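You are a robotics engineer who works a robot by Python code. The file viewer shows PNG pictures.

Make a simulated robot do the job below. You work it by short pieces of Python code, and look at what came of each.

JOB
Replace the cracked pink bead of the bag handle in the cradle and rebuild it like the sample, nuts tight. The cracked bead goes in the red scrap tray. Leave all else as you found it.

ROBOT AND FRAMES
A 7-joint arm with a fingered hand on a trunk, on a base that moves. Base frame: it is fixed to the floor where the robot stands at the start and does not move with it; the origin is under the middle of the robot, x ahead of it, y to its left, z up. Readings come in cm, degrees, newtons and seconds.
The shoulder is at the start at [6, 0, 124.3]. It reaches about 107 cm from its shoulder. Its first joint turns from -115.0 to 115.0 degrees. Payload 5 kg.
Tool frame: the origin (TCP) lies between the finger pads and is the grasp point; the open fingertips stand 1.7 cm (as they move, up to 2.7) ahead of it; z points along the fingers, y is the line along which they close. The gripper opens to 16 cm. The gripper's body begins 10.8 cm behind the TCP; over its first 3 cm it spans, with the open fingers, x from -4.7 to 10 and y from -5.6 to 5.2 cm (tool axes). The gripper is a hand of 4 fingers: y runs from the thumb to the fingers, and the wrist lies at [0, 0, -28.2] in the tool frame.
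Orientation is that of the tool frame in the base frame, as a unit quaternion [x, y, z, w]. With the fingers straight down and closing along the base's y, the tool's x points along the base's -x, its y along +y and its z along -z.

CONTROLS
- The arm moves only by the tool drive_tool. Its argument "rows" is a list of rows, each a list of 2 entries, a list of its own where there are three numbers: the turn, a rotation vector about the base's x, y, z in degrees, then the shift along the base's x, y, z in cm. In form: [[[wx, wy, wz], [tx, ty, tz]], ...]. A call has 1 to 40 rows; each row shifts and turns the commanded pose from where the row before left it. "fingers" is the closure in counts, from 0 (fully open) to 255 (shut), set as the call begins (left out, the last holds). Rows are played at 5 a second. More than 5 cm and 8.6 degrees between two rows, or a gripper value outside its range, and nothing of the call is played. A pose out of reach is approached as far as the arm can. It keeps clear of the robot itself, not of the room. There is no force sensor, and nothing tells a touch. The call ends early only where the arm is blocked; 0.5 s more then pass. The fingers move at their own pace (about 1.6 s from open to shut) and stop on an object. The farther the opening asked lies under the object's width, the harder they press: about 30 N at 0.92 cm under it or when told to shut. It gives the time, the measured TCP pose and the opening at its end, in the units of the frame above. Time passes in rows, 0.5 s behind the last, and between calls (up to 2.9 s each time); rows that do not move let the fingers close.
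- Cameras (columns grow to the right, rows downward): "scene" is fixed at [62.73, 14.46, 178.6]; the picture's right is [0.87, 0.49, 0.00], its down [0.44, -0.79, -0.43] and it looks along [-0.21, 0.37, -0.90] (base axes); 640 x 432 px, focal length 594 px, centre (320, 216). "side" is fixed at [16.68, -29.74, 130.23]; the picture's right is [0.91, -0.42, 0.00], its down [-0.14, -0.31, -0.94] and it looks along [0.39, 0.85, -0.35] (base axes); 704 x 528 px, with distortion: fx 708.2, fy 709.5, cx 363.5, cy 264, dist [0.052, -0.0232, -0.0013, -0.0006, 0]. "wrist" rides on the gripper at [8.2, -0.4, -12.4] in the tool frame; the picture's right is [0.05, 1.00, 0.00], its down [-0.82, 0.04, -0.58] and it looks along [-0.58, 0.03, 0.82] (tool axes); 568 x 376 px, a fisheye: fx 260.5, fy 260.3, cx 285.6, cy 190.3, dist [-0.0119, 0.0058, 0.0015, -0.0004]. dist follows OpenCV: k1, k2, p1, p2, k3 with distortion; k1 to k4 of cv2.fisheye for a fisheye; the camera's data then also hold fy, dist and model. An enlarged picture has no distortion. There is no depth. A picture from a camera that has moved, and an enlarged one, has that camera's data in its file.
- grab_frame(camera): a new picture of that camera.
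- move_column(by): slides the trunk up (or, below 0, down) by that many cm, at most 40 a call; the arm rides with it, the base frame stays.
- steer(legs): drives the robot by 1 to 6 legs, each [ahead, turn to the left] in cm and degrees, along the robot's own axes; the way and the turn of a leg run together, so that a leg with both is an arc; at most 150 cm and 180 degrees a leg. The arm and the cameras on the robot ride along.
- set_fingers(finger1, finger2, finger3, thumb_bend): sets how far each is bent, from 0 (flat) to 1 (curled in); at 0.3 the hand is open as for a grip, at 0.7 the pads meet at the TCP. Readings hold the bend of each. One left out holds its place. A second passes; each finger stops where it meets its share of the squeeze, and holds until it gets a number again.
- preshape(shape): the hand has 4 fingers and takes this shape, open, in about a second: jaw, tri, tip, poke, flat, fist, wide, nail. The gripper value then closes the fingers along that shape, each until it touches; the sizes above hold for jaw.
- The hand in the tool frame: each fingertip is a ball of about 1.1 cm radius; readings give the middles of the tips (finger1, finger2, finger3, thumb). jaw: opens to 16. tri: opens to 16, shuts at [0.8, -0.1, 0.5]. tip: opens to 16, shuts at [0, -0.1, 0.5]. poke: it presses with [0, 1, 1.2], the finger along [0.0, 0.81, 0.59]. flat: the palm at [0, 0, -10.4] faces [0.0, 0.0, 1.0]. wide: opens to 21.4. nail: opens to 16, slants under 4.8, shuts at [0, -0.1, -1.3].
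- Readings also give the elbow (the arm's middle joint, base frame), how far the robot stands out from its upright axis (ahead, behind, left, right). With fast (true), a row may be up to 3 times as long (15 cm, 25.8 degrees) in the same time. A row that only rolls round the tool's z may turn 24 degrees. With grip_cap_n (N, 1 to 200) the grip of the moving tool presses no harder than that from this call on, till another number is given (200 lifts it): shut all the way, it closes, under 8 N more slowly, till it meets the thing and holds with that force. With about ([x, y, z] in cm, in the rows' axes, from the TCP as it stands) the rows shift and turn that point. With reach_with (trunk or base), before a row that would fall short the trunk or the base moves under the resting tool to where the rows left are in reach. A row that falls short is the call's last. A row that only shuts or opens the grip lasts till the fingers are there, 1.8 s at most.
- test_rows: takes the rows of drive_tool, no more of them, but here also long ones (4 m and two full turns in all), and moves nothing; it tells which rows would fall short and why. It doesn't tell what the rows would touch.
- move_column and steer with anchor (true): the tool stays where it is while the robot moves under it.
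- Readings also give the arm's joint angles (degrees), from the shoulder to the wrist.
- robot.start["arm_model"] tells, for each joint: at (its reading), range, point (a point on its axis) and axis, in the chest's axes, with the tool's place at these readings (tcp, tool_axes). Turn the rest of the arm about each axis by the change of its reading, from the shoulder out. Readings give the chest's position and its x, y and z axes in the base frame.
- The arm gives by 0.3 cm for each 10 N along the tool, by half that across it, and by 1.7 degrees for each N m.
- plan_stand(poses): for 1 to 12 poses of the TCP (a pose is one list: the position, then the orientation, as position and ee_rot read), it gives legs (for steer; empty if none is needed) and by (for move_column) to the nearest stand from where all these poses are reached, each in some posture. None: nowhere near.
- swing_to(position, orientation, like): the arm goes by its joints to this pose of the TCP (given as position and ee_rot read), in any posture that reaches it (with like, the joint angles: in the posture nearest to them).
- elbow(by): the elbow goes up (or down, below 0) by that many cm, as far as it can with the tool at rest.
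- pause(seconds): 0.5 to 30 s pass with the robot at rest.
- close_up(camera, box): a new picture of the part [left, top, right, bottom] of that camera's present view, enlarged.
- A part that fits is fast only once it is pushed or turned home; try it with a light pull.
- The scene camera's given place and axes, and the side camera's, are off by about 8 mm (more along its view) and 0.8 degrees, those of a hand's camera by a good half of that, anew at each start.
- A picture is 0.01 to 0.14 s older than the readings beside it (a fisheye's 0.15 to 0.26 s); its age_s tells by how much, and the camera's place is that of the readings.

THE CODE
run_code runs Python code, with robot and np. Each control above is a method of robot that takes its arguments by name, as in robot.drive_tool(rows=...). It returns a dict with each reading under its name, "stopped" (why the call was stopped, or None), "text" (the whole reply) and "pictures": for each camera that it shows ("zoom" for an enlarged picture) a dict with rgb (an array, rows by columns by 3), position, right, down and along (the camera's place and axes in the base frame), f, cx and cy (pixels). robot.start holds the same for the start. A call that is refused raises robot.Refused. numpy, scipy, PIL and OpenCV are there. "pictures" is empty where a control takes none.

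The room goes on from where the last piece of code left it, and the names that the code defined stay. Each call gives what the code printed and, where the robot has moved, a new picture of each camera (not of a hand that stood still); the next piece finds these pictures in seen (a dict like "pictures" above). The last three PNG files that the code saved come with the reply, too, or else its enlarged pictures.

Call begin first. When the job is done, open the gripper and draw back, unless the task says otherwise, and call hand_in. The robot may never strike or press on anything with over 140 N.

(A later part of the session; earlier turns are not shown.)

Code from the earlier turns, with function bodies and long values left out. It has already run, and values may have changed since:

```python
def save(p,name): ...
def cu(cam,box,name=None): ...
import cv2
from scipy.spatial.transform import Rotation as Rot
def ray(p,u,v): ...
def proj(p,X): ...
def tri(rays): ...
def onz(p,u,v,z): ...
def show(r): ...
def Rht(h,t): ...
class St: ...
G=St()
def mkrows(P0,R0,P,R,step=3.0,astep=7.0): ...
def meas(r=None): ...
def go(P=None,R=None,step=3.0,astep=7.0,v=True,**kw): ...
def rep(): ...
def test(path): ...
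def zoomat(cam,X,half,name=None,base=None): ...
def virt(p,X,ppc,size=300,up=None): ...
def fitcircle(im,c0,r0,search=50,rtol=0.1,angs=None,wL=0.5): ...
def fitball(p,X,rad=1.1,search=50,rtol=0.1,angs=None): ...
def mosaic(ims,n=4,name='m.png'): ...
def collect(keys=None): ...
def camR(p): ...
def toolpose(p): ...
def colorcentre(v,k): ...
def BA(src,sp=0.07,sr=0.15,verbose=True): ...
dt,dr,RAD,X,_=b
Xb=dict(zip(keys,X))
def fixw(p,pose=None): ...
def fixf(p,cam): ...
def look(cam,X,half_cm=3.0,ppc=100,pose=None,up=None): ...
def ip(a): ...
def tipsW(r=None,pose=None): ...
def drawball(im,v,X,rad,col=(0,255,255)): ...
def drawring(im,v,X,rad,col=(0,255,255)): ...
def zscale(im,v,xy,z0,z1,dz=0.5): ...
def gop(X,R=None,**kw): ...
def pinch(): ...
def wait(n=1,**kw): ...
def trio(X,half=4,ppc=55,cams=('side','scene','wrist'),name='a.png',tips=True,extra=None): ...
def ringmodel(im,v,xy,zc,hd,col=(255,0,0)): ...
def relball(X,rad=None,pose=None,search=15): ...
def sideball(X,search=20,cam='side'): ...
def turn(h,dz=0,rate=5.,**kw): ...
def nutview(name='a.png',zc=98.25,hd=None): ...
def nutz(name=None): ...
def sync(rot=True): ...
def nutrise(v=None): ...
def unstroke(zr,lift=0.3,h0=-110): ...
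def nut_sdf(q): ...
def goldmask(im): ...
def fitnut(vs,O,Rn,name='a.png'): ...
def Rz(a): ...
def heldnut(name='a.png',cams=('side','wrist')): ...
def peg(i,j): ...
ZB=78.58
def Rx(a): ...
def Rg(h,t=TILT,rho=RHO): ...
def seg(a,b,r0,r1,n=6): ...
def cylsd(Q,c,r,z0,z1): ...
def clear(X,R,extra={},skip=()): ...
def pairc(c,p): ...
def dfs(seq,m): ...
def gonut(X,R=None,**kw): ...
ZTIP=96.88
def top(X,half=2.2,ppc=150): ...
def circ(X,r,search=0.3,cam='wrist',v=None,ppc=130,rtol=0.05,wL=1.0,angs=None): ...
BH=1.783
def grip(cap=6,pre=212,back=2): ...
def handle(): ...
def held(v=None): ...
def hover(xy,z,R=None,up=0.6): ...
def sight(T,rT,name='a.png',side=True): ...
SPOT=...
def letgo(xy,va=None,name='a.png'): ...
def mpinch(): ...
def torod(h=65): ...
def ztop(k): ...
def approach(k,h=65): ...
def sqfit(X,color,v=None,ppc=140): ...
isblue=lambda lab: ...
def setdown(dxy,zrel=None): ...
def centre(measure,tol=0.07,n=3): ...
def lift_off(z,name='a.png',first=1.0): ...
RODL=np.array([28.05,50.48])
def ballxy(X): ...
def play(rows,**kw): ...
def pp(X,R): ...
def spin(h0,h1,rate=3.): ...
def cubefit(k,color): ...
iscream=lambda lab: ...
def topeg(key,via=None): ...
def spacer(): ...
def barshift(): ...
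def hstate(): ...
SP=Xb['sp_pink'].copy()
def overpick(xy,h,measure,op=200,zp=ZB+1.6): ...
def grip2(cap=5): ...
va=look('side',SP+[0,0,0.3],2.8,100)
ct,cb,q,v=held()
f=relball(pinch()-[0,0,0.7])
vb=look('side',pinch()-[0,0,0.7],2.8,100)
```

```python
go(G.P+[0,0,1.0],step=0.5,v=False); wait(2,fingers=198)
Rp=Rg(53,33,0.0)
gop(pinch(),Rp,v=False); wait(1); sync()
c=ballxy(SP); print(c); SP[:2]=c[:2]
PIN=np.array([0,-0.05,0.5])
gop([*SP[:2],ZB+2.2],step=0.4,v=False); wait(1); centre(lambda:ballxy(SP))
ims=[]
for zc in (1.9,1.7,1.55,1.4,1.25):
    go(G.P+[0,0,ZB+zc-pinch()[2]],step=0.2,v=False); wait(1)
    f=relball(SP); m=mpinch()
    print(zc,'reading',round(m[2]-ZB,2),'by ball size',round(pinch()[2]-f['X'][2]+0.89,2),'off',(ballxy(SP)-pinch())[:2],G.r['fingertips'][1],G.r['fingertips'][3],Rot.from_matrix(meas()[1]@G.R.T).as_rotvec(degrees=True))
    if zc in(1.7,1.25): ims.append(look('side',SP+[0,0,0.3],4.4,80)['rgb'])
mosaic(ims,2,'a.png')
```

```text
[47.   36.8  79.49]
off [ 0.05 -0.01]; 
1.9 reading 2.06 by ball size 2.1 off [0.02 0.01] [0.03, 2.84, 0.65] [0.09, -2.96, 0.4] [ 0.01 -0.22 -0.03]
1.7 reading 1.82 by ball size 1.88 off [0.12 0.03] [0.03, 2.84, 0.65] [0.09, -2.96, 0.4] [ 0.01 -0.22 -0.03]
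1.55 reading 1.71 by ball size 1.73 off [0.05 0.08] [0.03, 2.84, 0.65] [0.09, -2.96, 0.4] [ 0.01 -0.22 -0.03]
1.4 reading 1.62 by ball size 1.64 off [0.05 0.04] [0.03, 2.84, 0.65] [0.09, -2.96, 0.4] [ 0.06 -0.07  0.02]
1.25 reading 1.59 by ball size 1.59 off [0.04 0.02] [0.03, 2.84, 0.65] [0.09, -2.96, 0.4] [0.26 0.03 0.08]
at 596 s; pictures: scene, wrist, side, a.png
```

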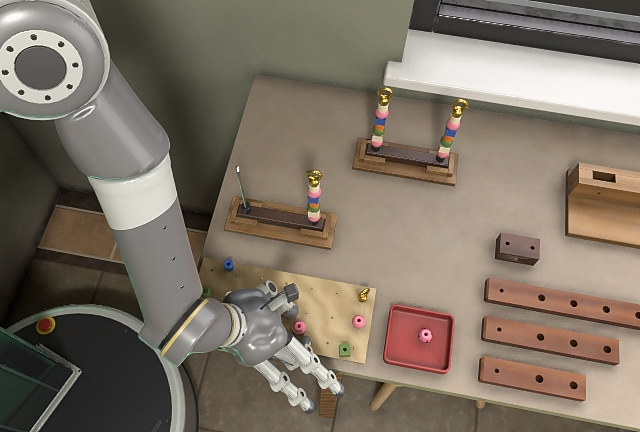

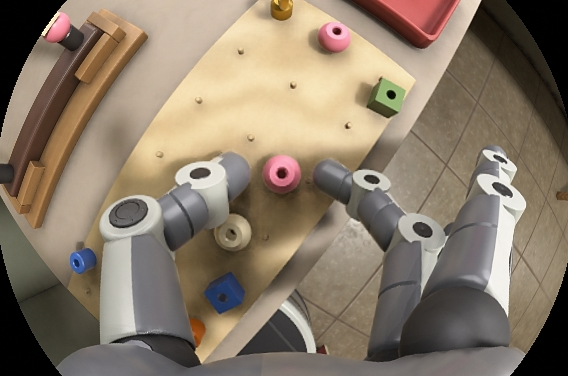

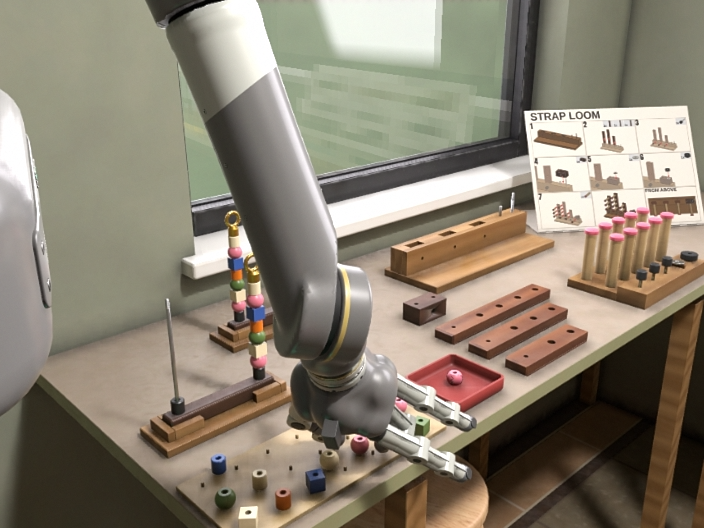

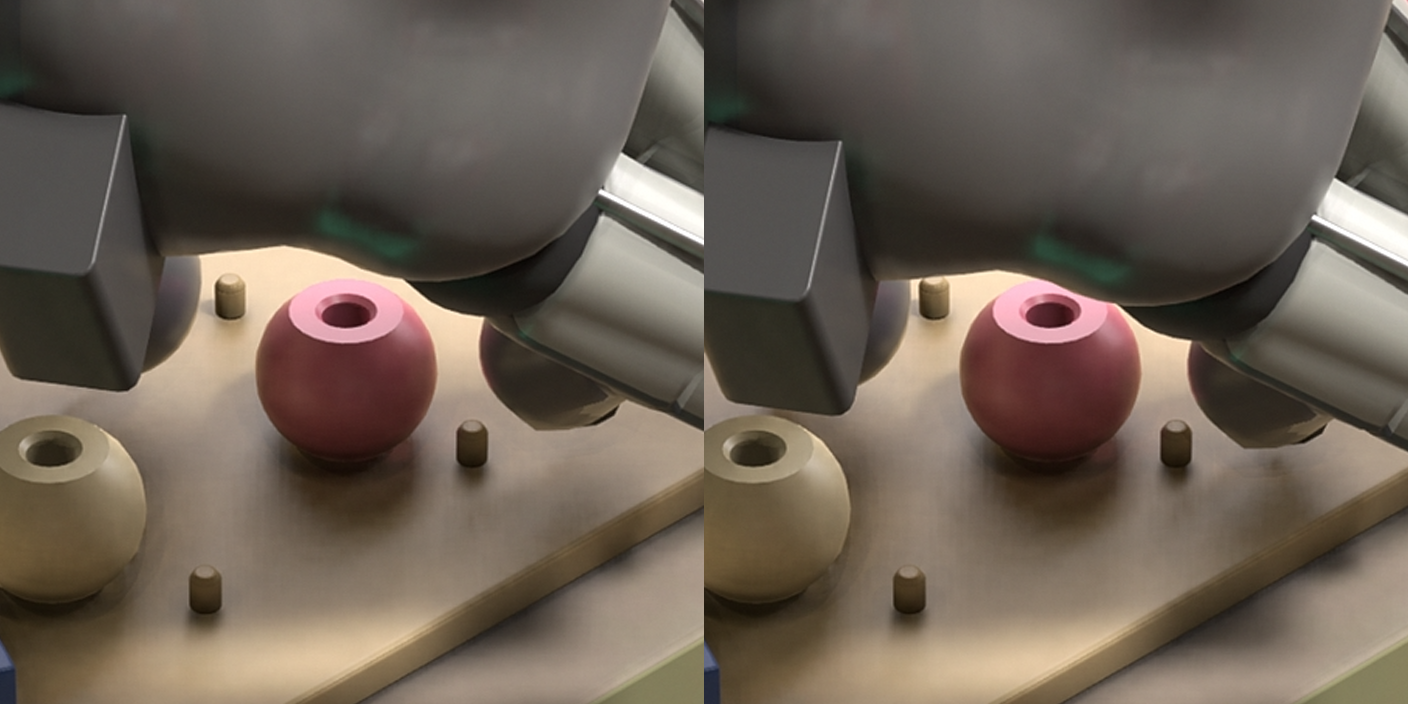

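```python
go(G.P+[0,0,0.35],step=0.2,v=False)
Rp=Rg(50,33,-1.5)
gop(pinch(),Rp,v=False); wait(1); centre(lambda:ballxy(SP))
go(G.P+[0,0,ZB+1.3-pinch()[2]],step=0.15,v=False); wait(1)
f=relball(SP); print('height',round(pinch()[2]-f['X'][2]+0.89,2),mpinch()[2]-ZB,'off',(ballxy(SP)-pinch())[:2])
grip2(cap=6)
va=look('side',SP+[0,0,0.3],2.8,100)
G.r=robot.set_fingers(finger1=0.0,finger3=0.0)
go(G.P+[0,0,0.9],step=0.15,v=False); wait(1)
for i in range(3):
    f=relball(pinch()-[0,0,0.5],search=20); print('ball',f['X']-pinch(),f['q'],'reading z err',mpinch()[2]-pinch()[2],G.r['fingertips'][1],G.r['fingertips'][3]); G.r=robot.pause(seconds=3)
vb=look('side',SP+[0,0,0.3],2.8,100); v=top(pinch(),1.7,165)
mosaic([va['rgb'],vb['rgb'],cv2.resize(v['rgb'],(560,560))],3,'a.png')
```

```text
off [0.03 0.01]; 
height 1.54 1.4253014971816071 off [-0.05  0.05]
grip w 1.19 tips [[2.99, 12.54, -1.51], [-0.03, 1.95, 0.67], [-2.9, 12.35, -1.48], [0.0, -2.01, 0.54]] [0.01, 0.65, 0.02, 0.67]
ball [ 0.17 -0.16 -0.7 ] 0.6888888888888889 reading z err 0.049361182704657836 [-0.07, 2.1, 0.64] [-0.03, -1.81, 0.46]
ball [ 0.17 -0.16 -0.7 ] 0.6777777777777778 reading z err 0.039374440879456074 [-0.07, 2.1, 0.64] [-0.03, -1.81, 0.46]
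ball [ 0.17 -0.16 -0.7 ] 0.6888888888888889 reading z err 0.03436096828271218 [-0.07, 2.1, 0.64] [-0.03, -1.81, 0.46]
at 612 s; pictures: scene, wrist, side, a.png
```

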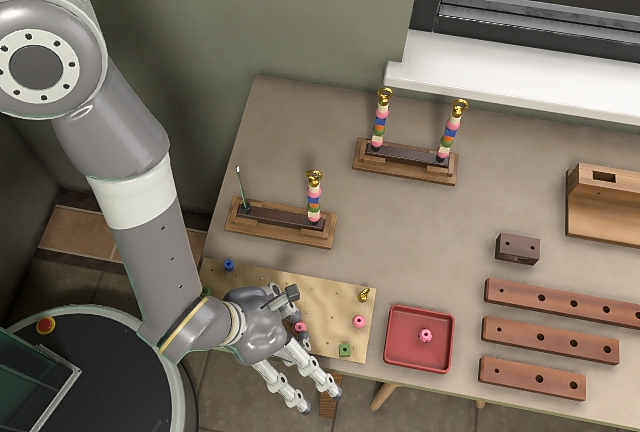

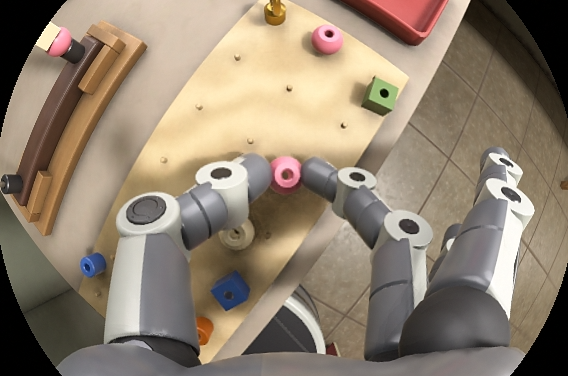

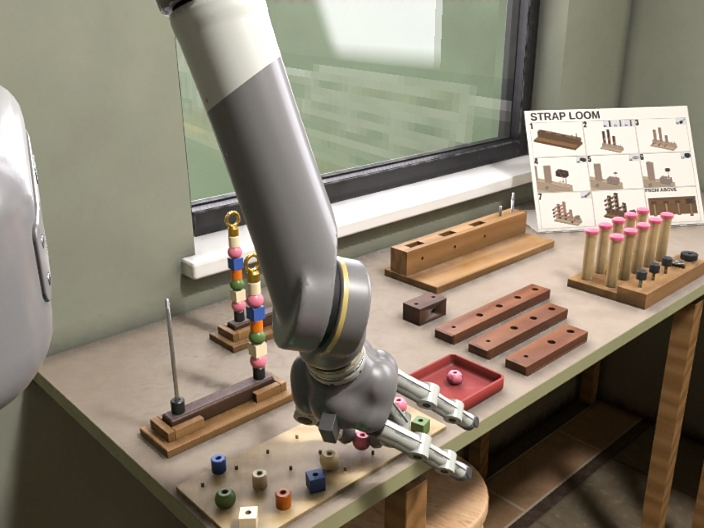

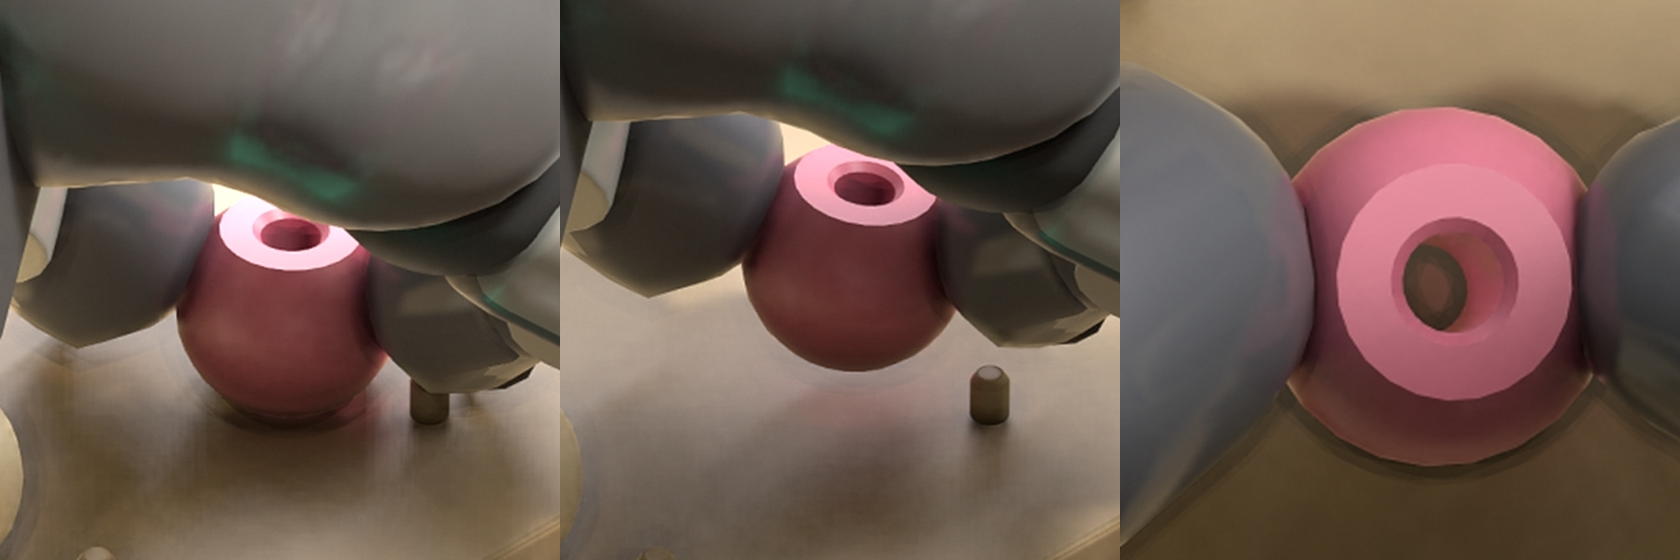

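```python
def ballaxis():
    X=pinch()-[0,0,0.65]
    v=top(X,1.7,170)
    f=fitball(v,X,rad=RAD,search=25,rtol=0.04); C=f['X']
    ct,rt,qt,im,_=circ(C+[0,0,0.89],0.387,search=0.35,v=v,ppc=170,rtol=0.04)
    o=v['position']; d=(ct-o)/np.linalg.norm(ct-o); bq=d@(C-o); s=bq-np.sqrt(bq**2-(C-o)@(C-o)+0.89**2)
    ax=(o+s*d-C)/0.89
    return C,ax,(round(f['q'],2),round(qt,2)),v
def level(ax,about=None):
    w=np.cross(ax,[0,0,1]); ang=np.arcsin(np.linalg.norm(w)); Rn=Rot.from_rotvec(w/np.linalg.norm(w)*ang).as_matrix()
    print('level by',np.degrees(ang).round(1),'deg'); return Rn
go(G.P+[0,0,3],step=0.5,v=False); wait(1)
C,ax,q,v=ballaxis(); print(C-pinch(),ax,q)
G.bc=G.R.T@(C-G.P); G.ba=G.R.T@ax
gop(pinch(),level(ax)@G.R,astep=2,v=False); wait(1)
C,ax,q,v=ballaxis(); print(C-pinch(),ax,q)
G.bc=G.R.T@(C-G.P)
Rth=Rz(62-50)@G.R
def gob(Xc,R=None,**kw):
    R=G.R if R is None else R
    return go(np.array(Xc,float)-R@G.bc,R,**kw)
test([(np.r_[G.P[:2],103],G.R),(np.r_[RODL,103]-Rth@G.bc,Rth),(np.r_[RODL,84.2]-Rth@G.bc,Rth)])
go(np.r_[G.P[:2],103],step=1.5,v=False)
gob([*RODL,102],Rth,step=1.5,astep=4); print(G.r['elbow']); sync()
gob([*RODL,ZTIP+0.89+1.2],step=0.6,v=False); gob([*RODL,ZTIP+0.89+0.5],step=0.2); wait(1)
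C,ax,q,v=ballaxis(); print(C,C-pinch(),ax,q)
v2=look('side',[*RODL,ZTIP+0.5],2.89,100); mosaic([v['rgb'],v2['rgb'][:578,:578]],2,'a.png')
```

```text
[ 0.2  -0.15 -0.94] [ 0.07 -0.07  0.99] (np.float64(0.68), np.float64(1.0))
level by 5.9 deg
[ 0.25 -0.22 -0.75] [0.01 0.01 1.  ] (np.float64(0.68), np.float64(0.98))
every row is in reach
fingertips at the last pose, as now bent (base frame): [[39.2, 46.3, 89.5], [29.6, 49.8, 85.0], [37.2, 41.7, 86.2], [26.0, 51.4, 85.0]]
t 621.8 P [ 27.63  50.57 103.25] err [-0.03  0.18  0.07] rerr [-0.05 -0.27  0.07] w 13.34 tips [-0.07, 2.1, 0.64] [0.06, -1.78, 0.33] q [-99.0, 43.3, -30.2, 128.2, 154.5, 22.0, -57.5]
[3.27, 29.22, 162.29]
t 624.4 P [27.54 50.31 99.71] err [-0.12 -0.08  0.26] rerr [-0.01 -0.12  0.11] w 13.34 tips [-0.07, 2.1, 0.64] [0.06, -1.78, 0.33] q [-99.3, 49.5, -30.0, 126.9, 155.1, 27.0, -57.8]
[28.04 50.49 98.28] [ 0.28 -0.15 -0.74] [0.02 0.   1.  ] (np.float64(0.68), np.float64(0.98))
at 625 s; pictures: scene, wrist, side, a.png
```

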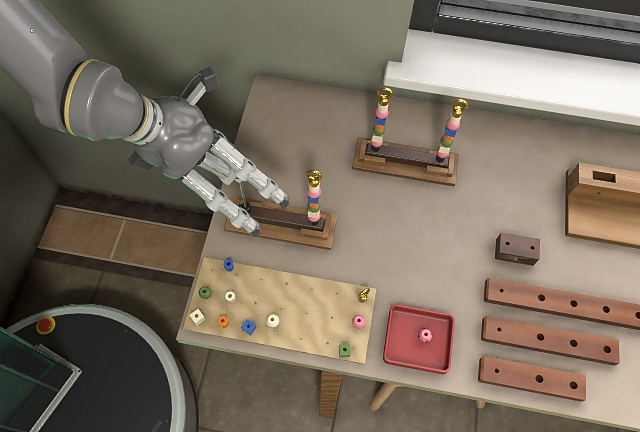

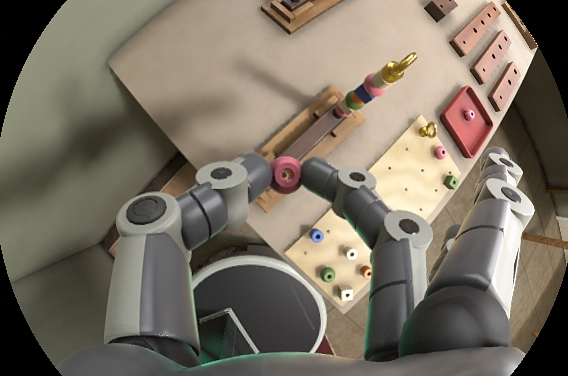

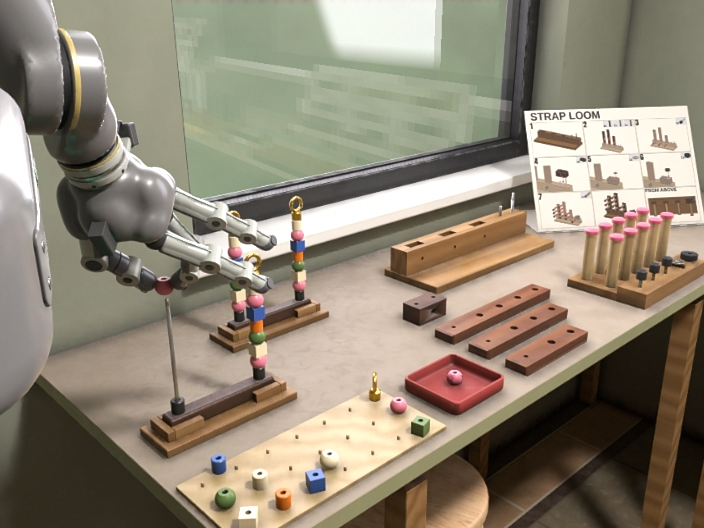

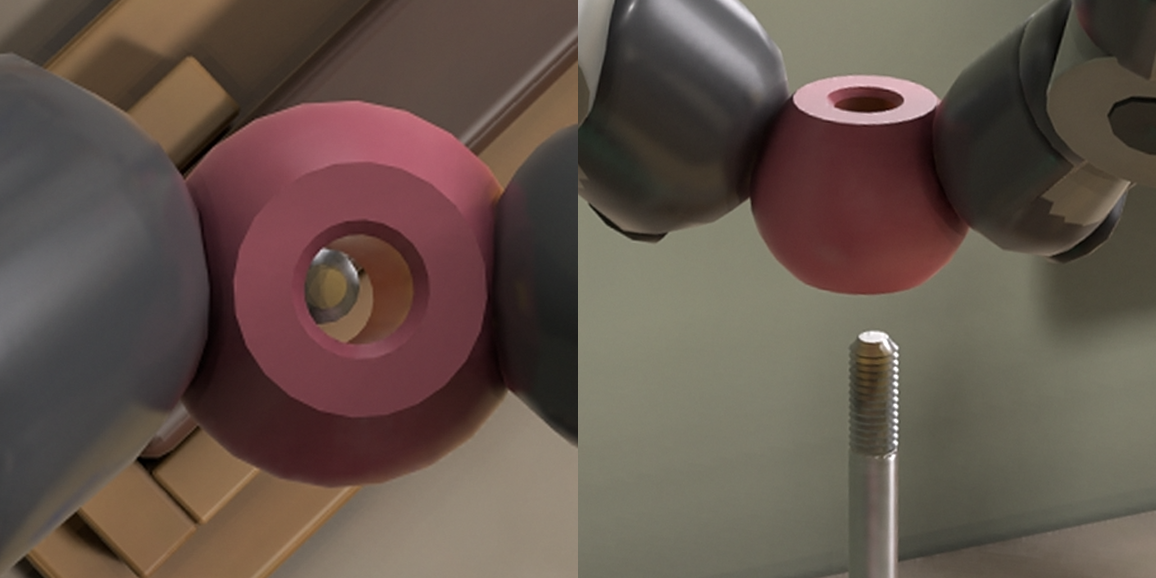

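```python
def rodtip(v):
    c,rr,q,im,_=circ([*RODL,ZTIP],0.148,search=0.28,v=v,ppc=170,rtol=0.05); return c,rr,q
def aim(kind,name='a.png',show=True):
    if kind=='ball':
        C,ax,q,v=ballaxis()
    else:
        C,ax,q,v=prismaxis(kind)
    bot=C-0.89*ax; c,rr,qq=rodtip(v)
    im=v['rgb'].copy(); drawring(im,v,C+0.89*ax,0.387); drawring(im,v,bot,0.305,(0,255,0)); drawring(im,v,c,0.148,(255,0,0))
    print('bottom',bot,'axis',ax,q,'tip',c[:2],round(rr,3),round(qq,2),'miss',(c-bot)[:2])
    if show:
        v2=look('side',[*RODL,ZTIP+0.5],2.89,100); mosaic([im,v2['rgb'][:578,:578]],2,name)
    return (c-bot)[:2],qq,bot
print(onz(v,331,286,ZTIP))
d,qq,bot=aim('ball',show=False)
go(G.P+np.r_[d*0.8,-0.3],step=0.15,v=False); wait(1)
d,qq,bot=aim('ball')
```

```text
[28.16 50.5  96.88]
bottom [28.03 50.49 97.39] axis [0.02 0.   1.  ] (np.float64(0.69), np.float64(0.98)) tip [28.12 50.51] 0.137 0.69 miss [0.09 0.02]
bottom [28.1  50.51 97.09] axis [0.02 0.   1.  ] (np.float64(0.68), np.float64(0.97)) tip [28.18 50.48] 0.146 0.74 miss [ 0.08 -0.02]
at 626 s; pictures: scene, wrist, side, a.png
```

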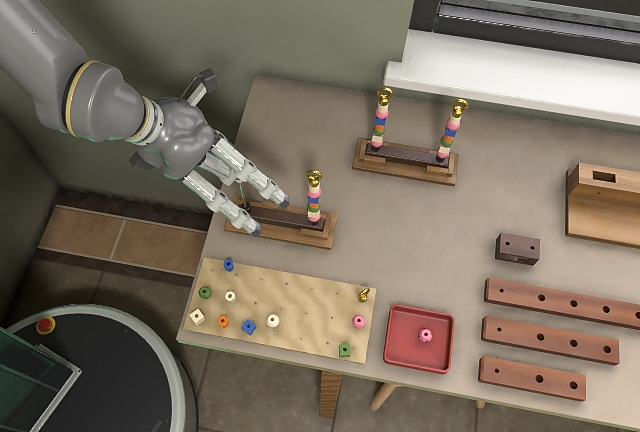

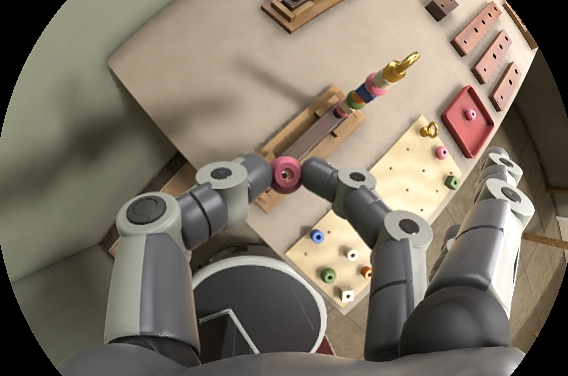

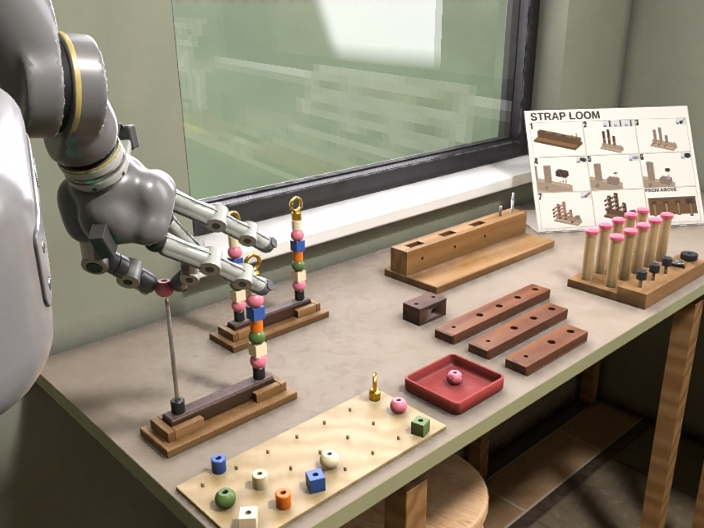

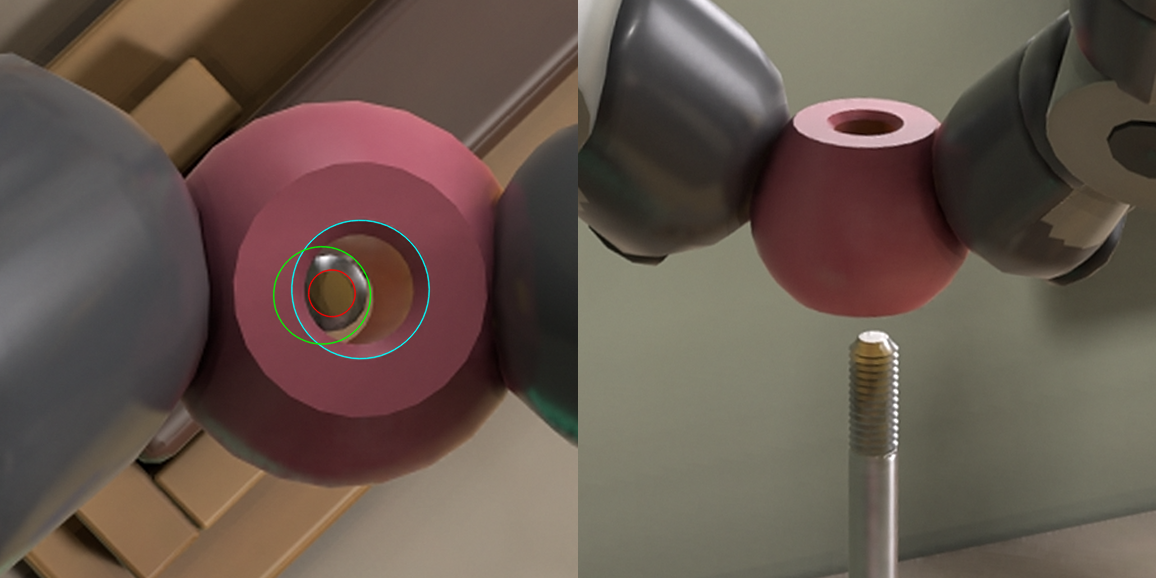

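```python
go(G.P+[0.11,-0.01,-0.1],v=False); wait(1)
d,qq,bot=aim('ball',show=False)
assert np.linalg.norm(d)<0.1
go(G.P+[0,0,-0.9],step=0.12,v=False); wait(1); rep()
C,ax,q,v=ballaxis(); print(C-pinch(),ax,q,hstate())
v2=look('side',[*RODL,ZTIP],2.89,100); mosaic([v['rgb'],v2['rgb'][:578,:578]],2,'a.png')
```

```text
bottom [28.2 50.5 97. ] axis [ 0.02 -0.    1.  ] (np.float64(0.67), np.float64(0.98)) tip [28.24 50.54] 0.146 0.68 miss [0.04 0.04]
t 628.7 P [27.76 50.35 98.15] err [-0.08 -0.05  0.  ] rerr [-0.01 -0.12  0.11] w 13.34 tips [-0.07, 2.1, 0.64] [0.06, -1.78, 0.33] q [-98.2, 51.4, -28.9, 126.1, 156.5, 28.3, -59.6]
[ 0.27 -0.15 -0.74] [0.02 0.   1.  ] (np.float64(0.69), np.float64(0.96)) (array([-0.04, -0.02,  0.6 ]), array([ 0.03, -0.03,  0.98]))
at 629 s; pictures: scene, wrist, side, a.png
```

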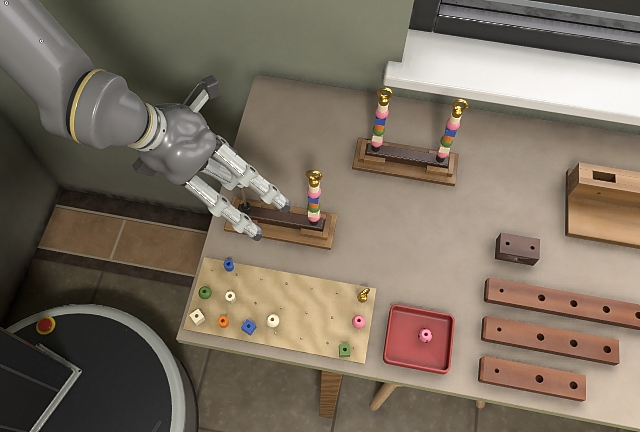

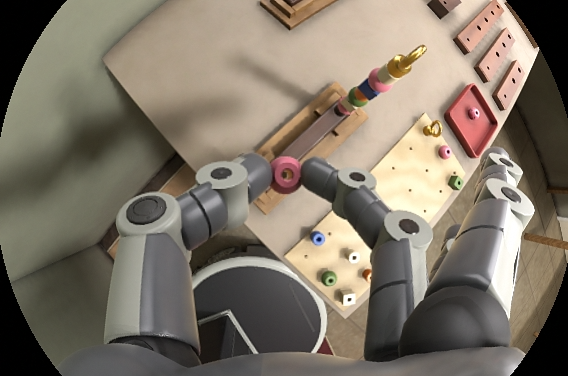

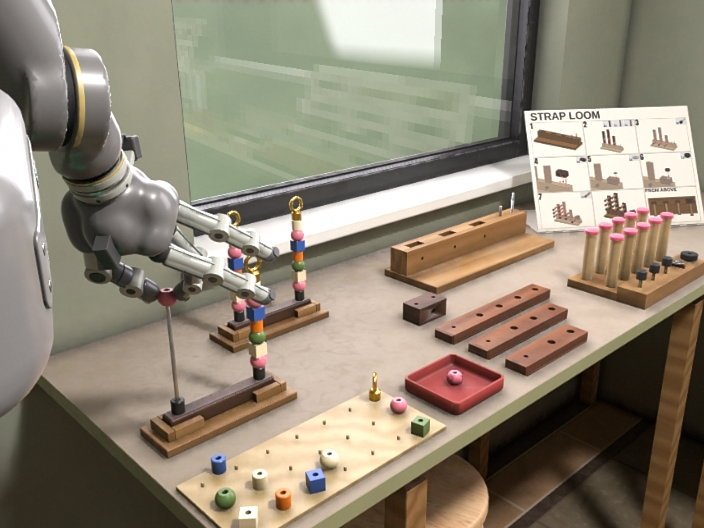

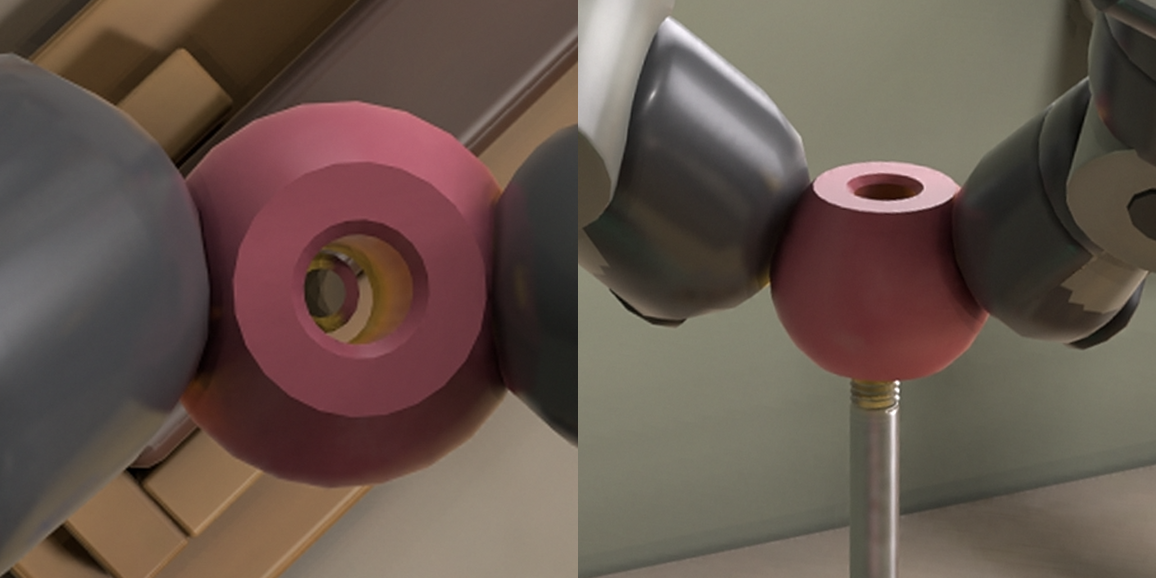

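```python
def slide(zc_now,zc_end,stage=3.0):
    z=zc_now
    while z>zc_end+1e-6:
        dz=min(z-zc_end,stage if z<95 else 1.5); go(G.P-[0,0,dz],step=0.3,v=False); z-=dz
        a,b=hstate(); e=meas()[0]-G.P; print('z',round(z,1),'bar',b,'far',a,'err',e)
        if e[2]>0.4 or (b[2]>0.85 and np.abs(b[:2]).max()>0.3): print('CHECK'); return False
    wait(1); return True
def release_rod(k,name='a.png'):
    X=[*RODL,ztop(k)-BH/2]
    va=look('side',X,2.8,90)
    wait(2,fingers=196)
    gop([*pinch()[:2],99.5],step=1.0,v=False); wait(1)
    vb=look('side',X,2.8,90); vc=top([*RODL,ztop(k)],2.8,90)
    mosaic([va['rgb'],vb['rgb'],vc['rgb']],3,name); print(hstate())
go(G.P+[-0.04,0,0],v=False)
if slide(C[2],ztop(6)-BH/2+0.25): release_rod(6)
print(sideball(Xb['lowL']))
```

```text
z 95.5 bar [ 0.03 -0.03  0.99] far [-0.03 -0.02  0.61] err [-0.1  -0.18  0.11]
z 94.0 bar [ 0.03 -0.04  0.99] far [-0.04 -0.02  0.6 ] err [-0.06 -0.02  0.04]
z 91.0 bar [ 0.03 -0.04  0.96] far [-0.03 -0.01  0.59] err [-0.1  -0.14  0.09]
z 88.0 bar [ 0.04 -0.03  0.96] far [ 0.57 -0.48  0.27] err [-0.11 -0.08  0.2 ]
z 85.0 bar [ 0.04 -0.03  0.99] far [-0.02 -0.01  0.59] err [-0.08 -0.12 -0.04]
z 84.4 bar [ 0.04 -0.03  0.99] far [-0.02 -0.01  0.6 ] err [-0.08 -0.16  0.16]
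(array([-0.02, -0.01,  0.59]), array([ 0.04, -0.03,  0.98]))
[ 0.06 -0.01  0.86]
at 645 s; pictures: scene, wrist, side, a.png
```

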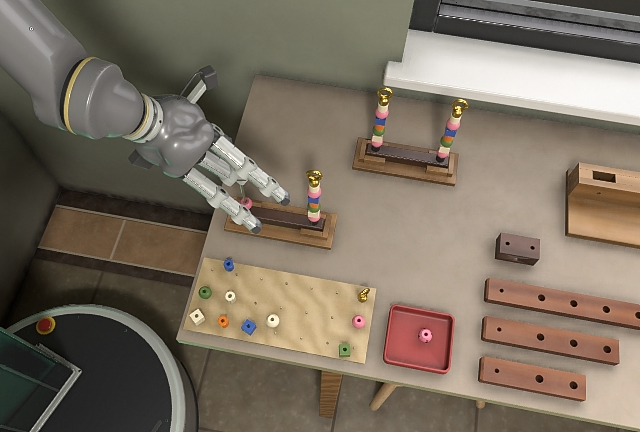

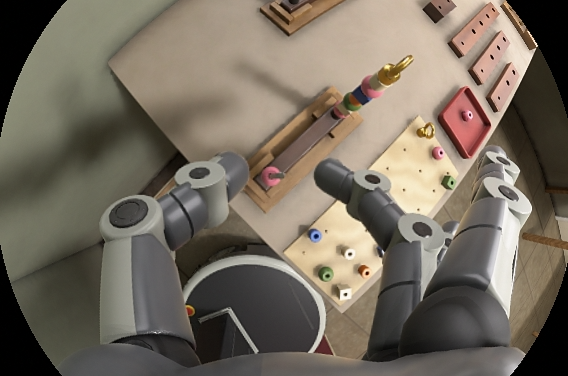

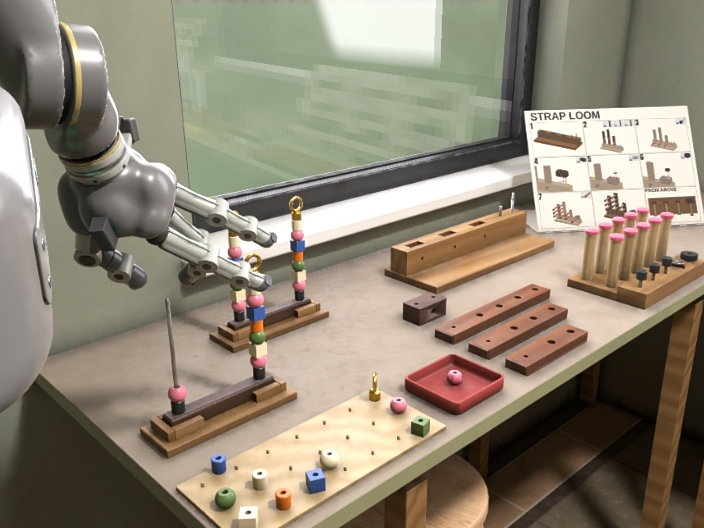

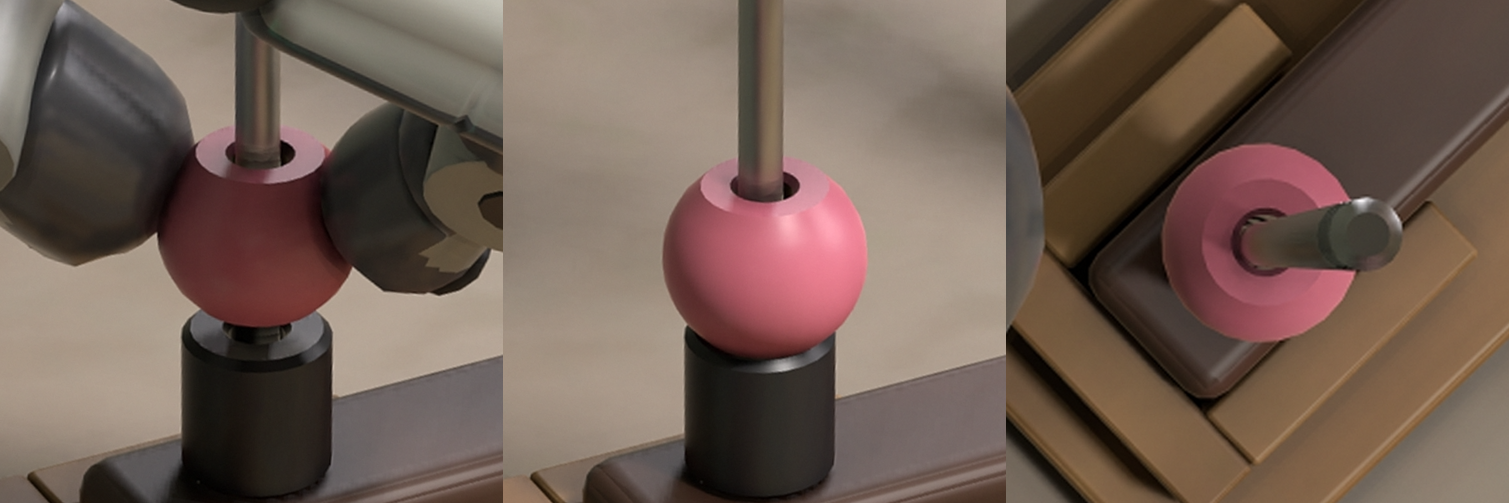

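```python
RH={'cube':(0.355,0.322),'cyl':(0.387,0.305)}
def prismaxis(kind):
    X=pinch()+[0,0,BH-1.6]; v=top(X,1.7,170); r1,r2=RH[kind]
    if kind=='cyl':
        co,ro,qo,_,_=circ(X,0.75,search=0.45,v=v,ppc=170,rtol=0.04)
        ct,rt,qt,im,_=circ(X,r1,search=0.45,v=v,ppc=170,rtol=0.04)
    else:
        ct,rt,qt,im,_=circ(X,r2,search=0.45,v=v,ppc=170,rtol=0.03)
    lab=cv2.GaussianBlur(cv2.cvtColor(v['rgb'],cv2.COLOR_RGB2LAB).astype(np.float32),(0,0),1.2)
    gx=cv2.Sobel(lab,cv2.CV_32F,1,0)/8; gy=cv2.Sobel(lab,cv2.CV_32F,0,1)/8
    D=np.linalg.norm(ct-v['position']); pt=proj(v,ct); Rt=v['f']*r2/D; Rb=v['f']*r2/(D+BH-0.08)
    p0=proj(v,ct-[0,0,BH-0.08]); th=np.radians(np.arange(0,360,3.)); best=(-1,)
    for dx in np.arange(-30,30.1,1):
        for dy in np.arange(-30,30.1,1):
            px=p0[0]+dx+Rb*np.cos(th); py=p0[1]+dy+Rb*np.sin(th); ok=np.hypot(px-pt[0],py-pt[1])<Rt-5
            if ok.sum()<25: continue
            i,j=np.round(py[ok]).astype(int),np.round(px[ok]).astype(int)
            s=np.minimum(np.linalg.norm(gx[i,j]*np.cos(th[ok])[:,None]+gy[i,j]*np.sin(th[ok])[:,None],axis=1),3).sum()/np.sqrt(ok.sum())
            if s>best[0]: best=(s,p0[0]+dx,p0[1]+dy)
    cb=onz(v,best[1],best[2],ct[2]-BH+0.08); ax=(ct-cb)/np.linalg.norm(ct-cb)
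    return ct-0.89*ax,ax,(round(qt,2),round(float(best[0]),1)),v
def axis(kind): return ballaxis() if kind=='ball' else prismaxis(kind)
def topark(key,h):
    (i,j),_=SPOT[key]; pk=peg(i,j)[:2]
    X=pinch(); gop([*X[:2],102.8],step=1.5,v=False)
    if pk[0]<34:
        gop([35,38,102.8],Rg(65),step=2.5,v=False); gop([35,36,88],step=2.5,v=False)
    else: gop([*pk,102.8],Rg(h),step=2.5,v=False)
    return pk
def pick(key,kind,rho,tilt=31,zp=1.4,h=None,name='a.png'):
    h=h or SPOT[key][1]; pk=topark(key,h); R=Rg(h,tilt,rho)
    T=np.r_[pk,ZB+BH]
    measure=(lambda:ballxy(T-[0,0,BH/2])) if kind=='ball' else (lambda:circ(T,RH[kind][0] if kind=='cyl' else 0.335,search=0.45)[0])
    gop([*pk,86],R,step=2,v=False,fingers=198); gop([*pk,ZB+3.8],step=1.2,v=False); wait(1); sync()
    c=measure(); print('seen',c,'peg',pk); assert np.linalg.norm(c[:2]-pk)<0.5
    gop([*c[:2],ZB+2.0],R,step=0.4,v=False); wait(1); centre(measure,tol=0.07)
    m=mpinch(); go(G.P+[0,0,ZB+zp-m[2]],step=0.15,v=False); wait(1)
    print('off',(measure()-pinch())[:2],'height',round(mpinch()[2]-ZB,2))
    v0=top(T,3.5,72)
    grip2(cap=6); G.r=robot.set_fingers(finger1=0.0,finger3=0.0)
    go(G.P+[0,0,1.2],step=0.15,v=False); wait(1)
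    C,ax,q,v=axis(kind); print('centre-pinch',C-pinch(),'axis',ax,q,G.r['fingertips'])
    im=v['rgb'].copy(); drawring(im,v,C+0.89*ax,0.387); drawring(im,v,C-0.81*ax,0.31,(0,255,0))
    vb=look('side',T,2.8,90); mosaic([v0['rgb'],cv2.resize(im,(504,504)),cv2.resize(vb['rgb'],(504,504))],3,name)
PIN=np.array([0,-0.05,0.5])
pick('creamcube','cube',1.0,h=68)
```

```text
seen [31.07 29.82 80.36] peg [31.09 29.87]
off [ 0.13 -0.06]; off [ 0.04 -0.01]; 
off [-0.09 -0.11] height 1.52
grip w 2.03 tips [[3.01, 11.49, -0.77], [0.05, 1.57, 0.51], [-3.05, 11.15, -0.33], [0.05, -2.56, 0.44]] [0.1, 0.68, 0.12, 0.64]
centre-pinch [-0.44  0.07 -0.71] axis [0.   0.01 1.  ] (np.float64(0.7), 23.3) [[3.02, 12.3, -1.32], [0.06, 1.38, 0.51], [-3.09, 12.1, -1.1], [0.0, -2.45, 0.44]]
at 662 s; pictures: scene, wrist, side, a.png
```

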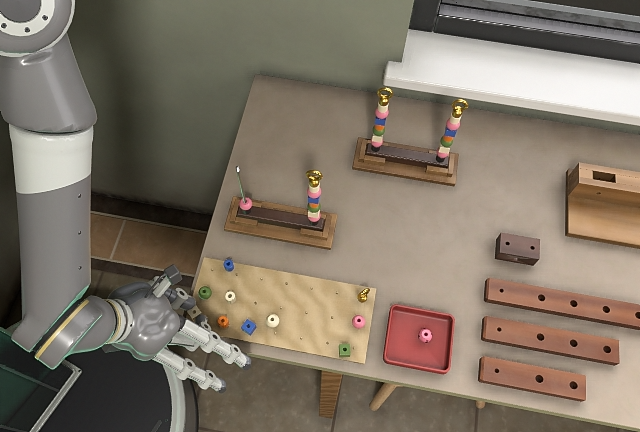

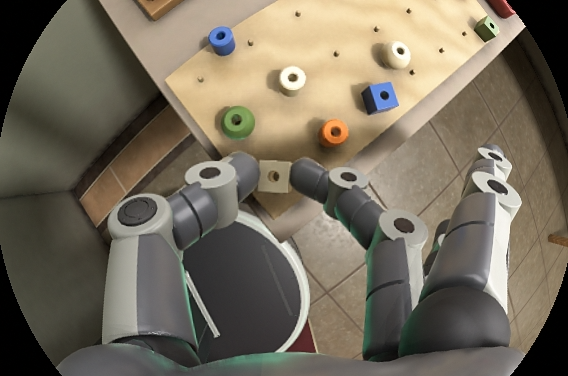

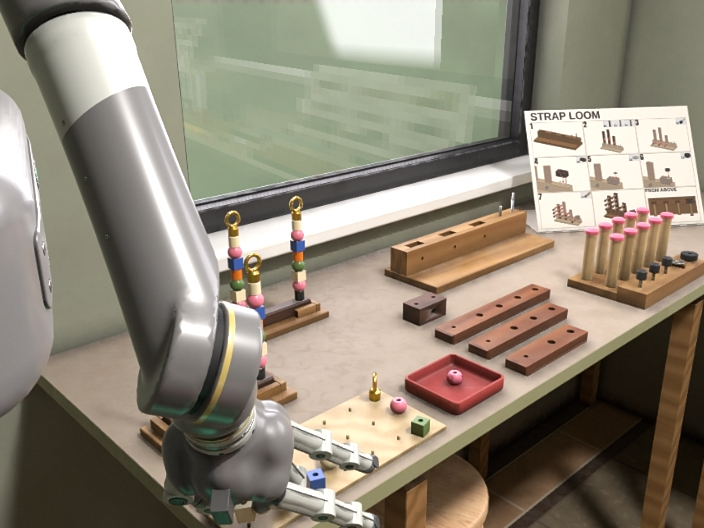

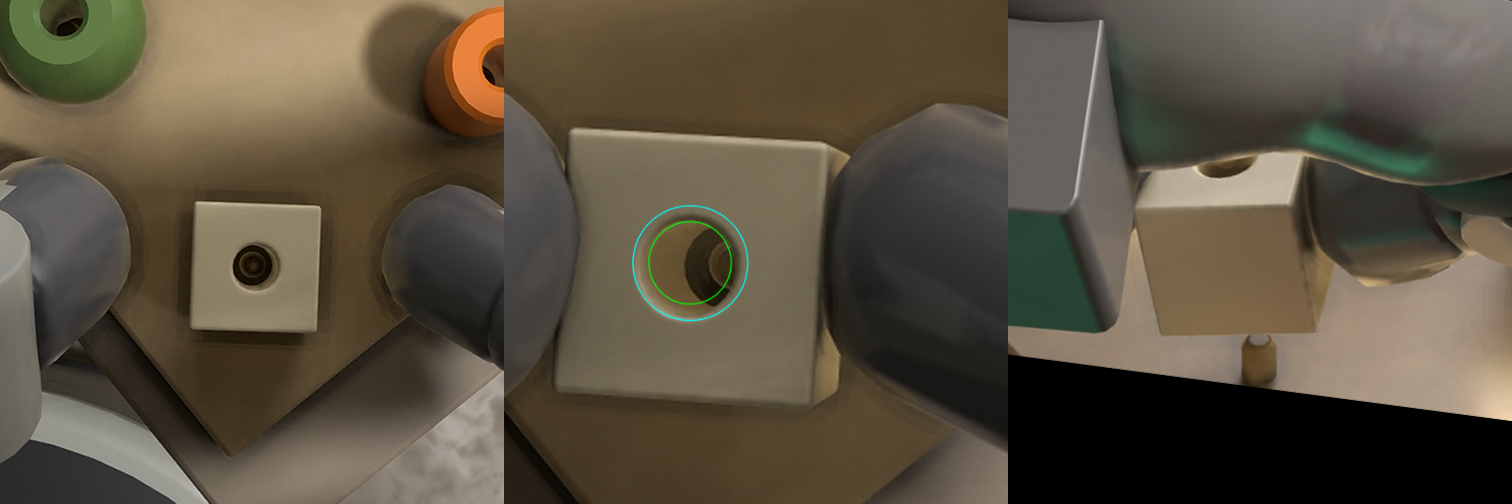

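```python
go(G.P+[0,0,-1.0],step=0.15,v=False); wait(1); rep()
wait(2,fingers=198); go(G.P+[0,0,2.2],step=0.4,v=False); wait(1)
T=np.r_[peg(2,0)[:2],ZB+BH]
v0=top(T,2.8,90); vb=look('side',T,2.8,90); mosaic([v0['rgb'],vb['rgb']],2,'a.png')
```

```text
t 663.7 P [31.18 29.64 80.8 ] err [0.06 0.12 0.15] rerr [-0.12 -0.32 -0.07] w 13.7 tips [0.06, 1.38, 0.51] [0.0, -2.45, 0.44] q [-75.2, 82.5, -22.9, 129.8, 140.5, 76.6, -88.6]
at 667 s; pictures: scene, wrist, side, a.png
```

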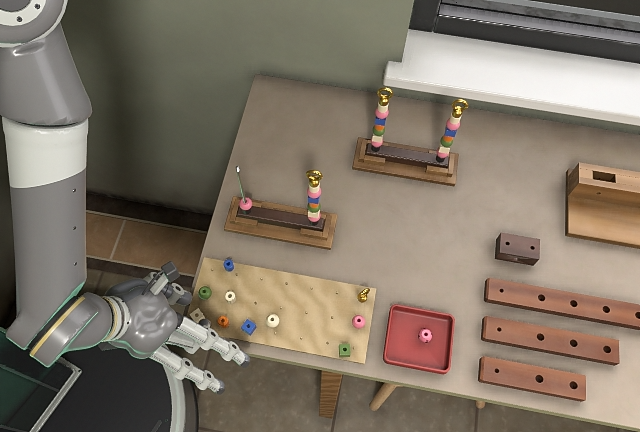

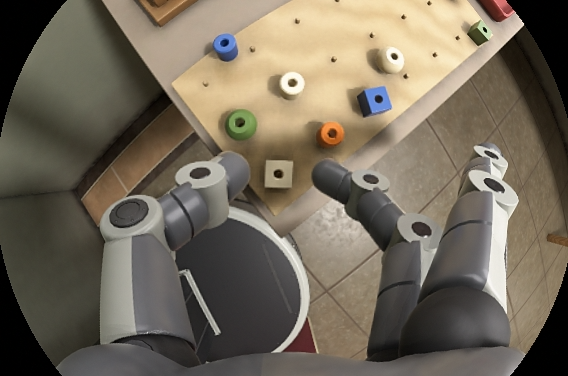

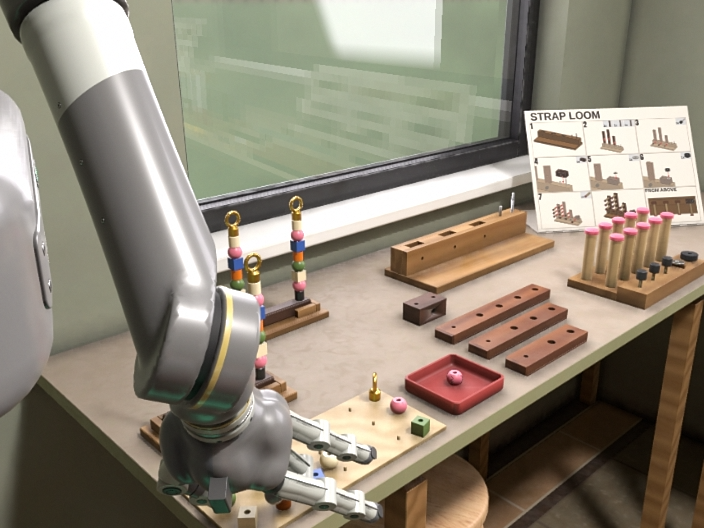

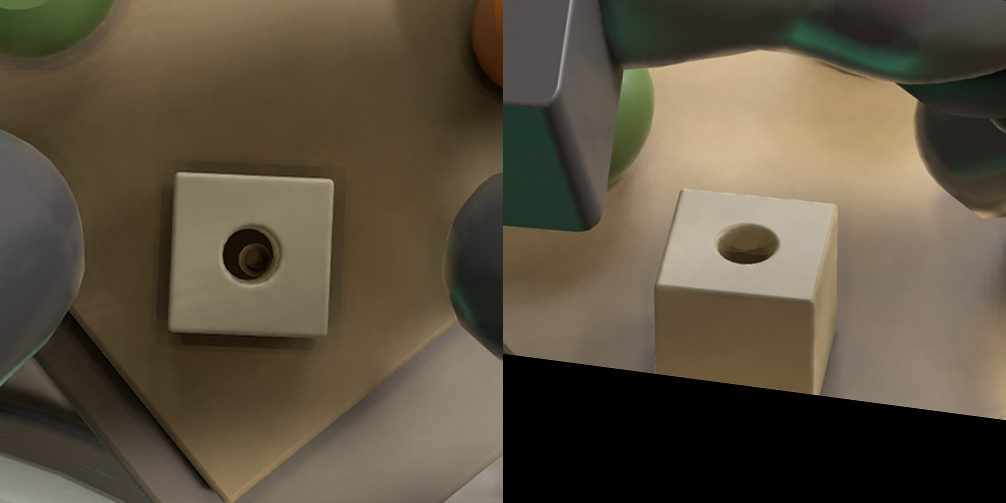

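```python
def measurer(key,kind):
    T=np.r_[peg(*SPOT[key][0])[:2],ZB+BH]
    return T,((lambda:ballxy(T-[0,0,BH/2])) if kind=='ball' else (lambda:circ(T,RH[kind][0] if kind=='cyl' else 0.335,search=0.45)[0]))
def straddle(key,kind,R,op,zp,name='a.png'):
    T,measure=measurer(key,kind)
    gop([*T[:2],ZB+3.9],R,step=1.2,v=False); wait(2,fingers=op); sync()
    c=measure(); print('seen',c,'peg',T[:2]); assert np.linalg.norm(c[:2]-T[:2])<0.5
    gop([*c[:2],ZB+2.9],R,step=0.4,v=False); wait(1); centre(measure,tol=0.07)
    go(G.P+[0,0,-0.7],step=0.2,v=False); wait(1); centre(measure,tol=0.08)
    m=mpinch(); go(G.P+[0,0,ZB+zp-m[2]],step=0.15,v=False); wait(1)
    print('off',(measure()-pinch())[:2],'height',round(mpinch()[2]-ZB,2),'w',G.r['gripper_width'])
    v0=top(T,2.5,100); vb=look('side',T-[0,0,0.5],2.5,100); mosaic([v0['rgb'],vb['rgb']],2,name)
def take(key,kind,cap=6,name='b.png'):
    T,measure=measurer(key,kind)
    grip2(cap=cap); G.r=robot.set_fingers(finger1=0.0,finger3=0.0)
    go(G.P+[0,0,1.1],step=0.15,v=False); wait(1)
    C,ax,q,v=axis(kind); print('centre-pinch',C-pinch(),'axis',ax,q,G.r['fingertips'])
    im=v['rgb'].copy(); drawring(im,v,C+0.89*ax,0.387); drawring(im,v,C-0.81*ax,0.31,(0,255,0))
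    vb=look('side',T,2.89,100); mosaic([im,vb['rgb'][:578,:578]],2,name)
straddle('creamcube','cube',Rg(66,31,0.8),215,1.68)
```

```text
seen [31.03 29.88 80.36] peg [31.09 29.87]
off [-0.1  -0.09]; off [-0.06  0.05]; off [ 0.   -0.02]; 
off [ 0.02 -0.06]; 
off [0.06 0.01] height 1.69 w 2.47
at 675 s; pictures: scene, wrist, side, a.png
```

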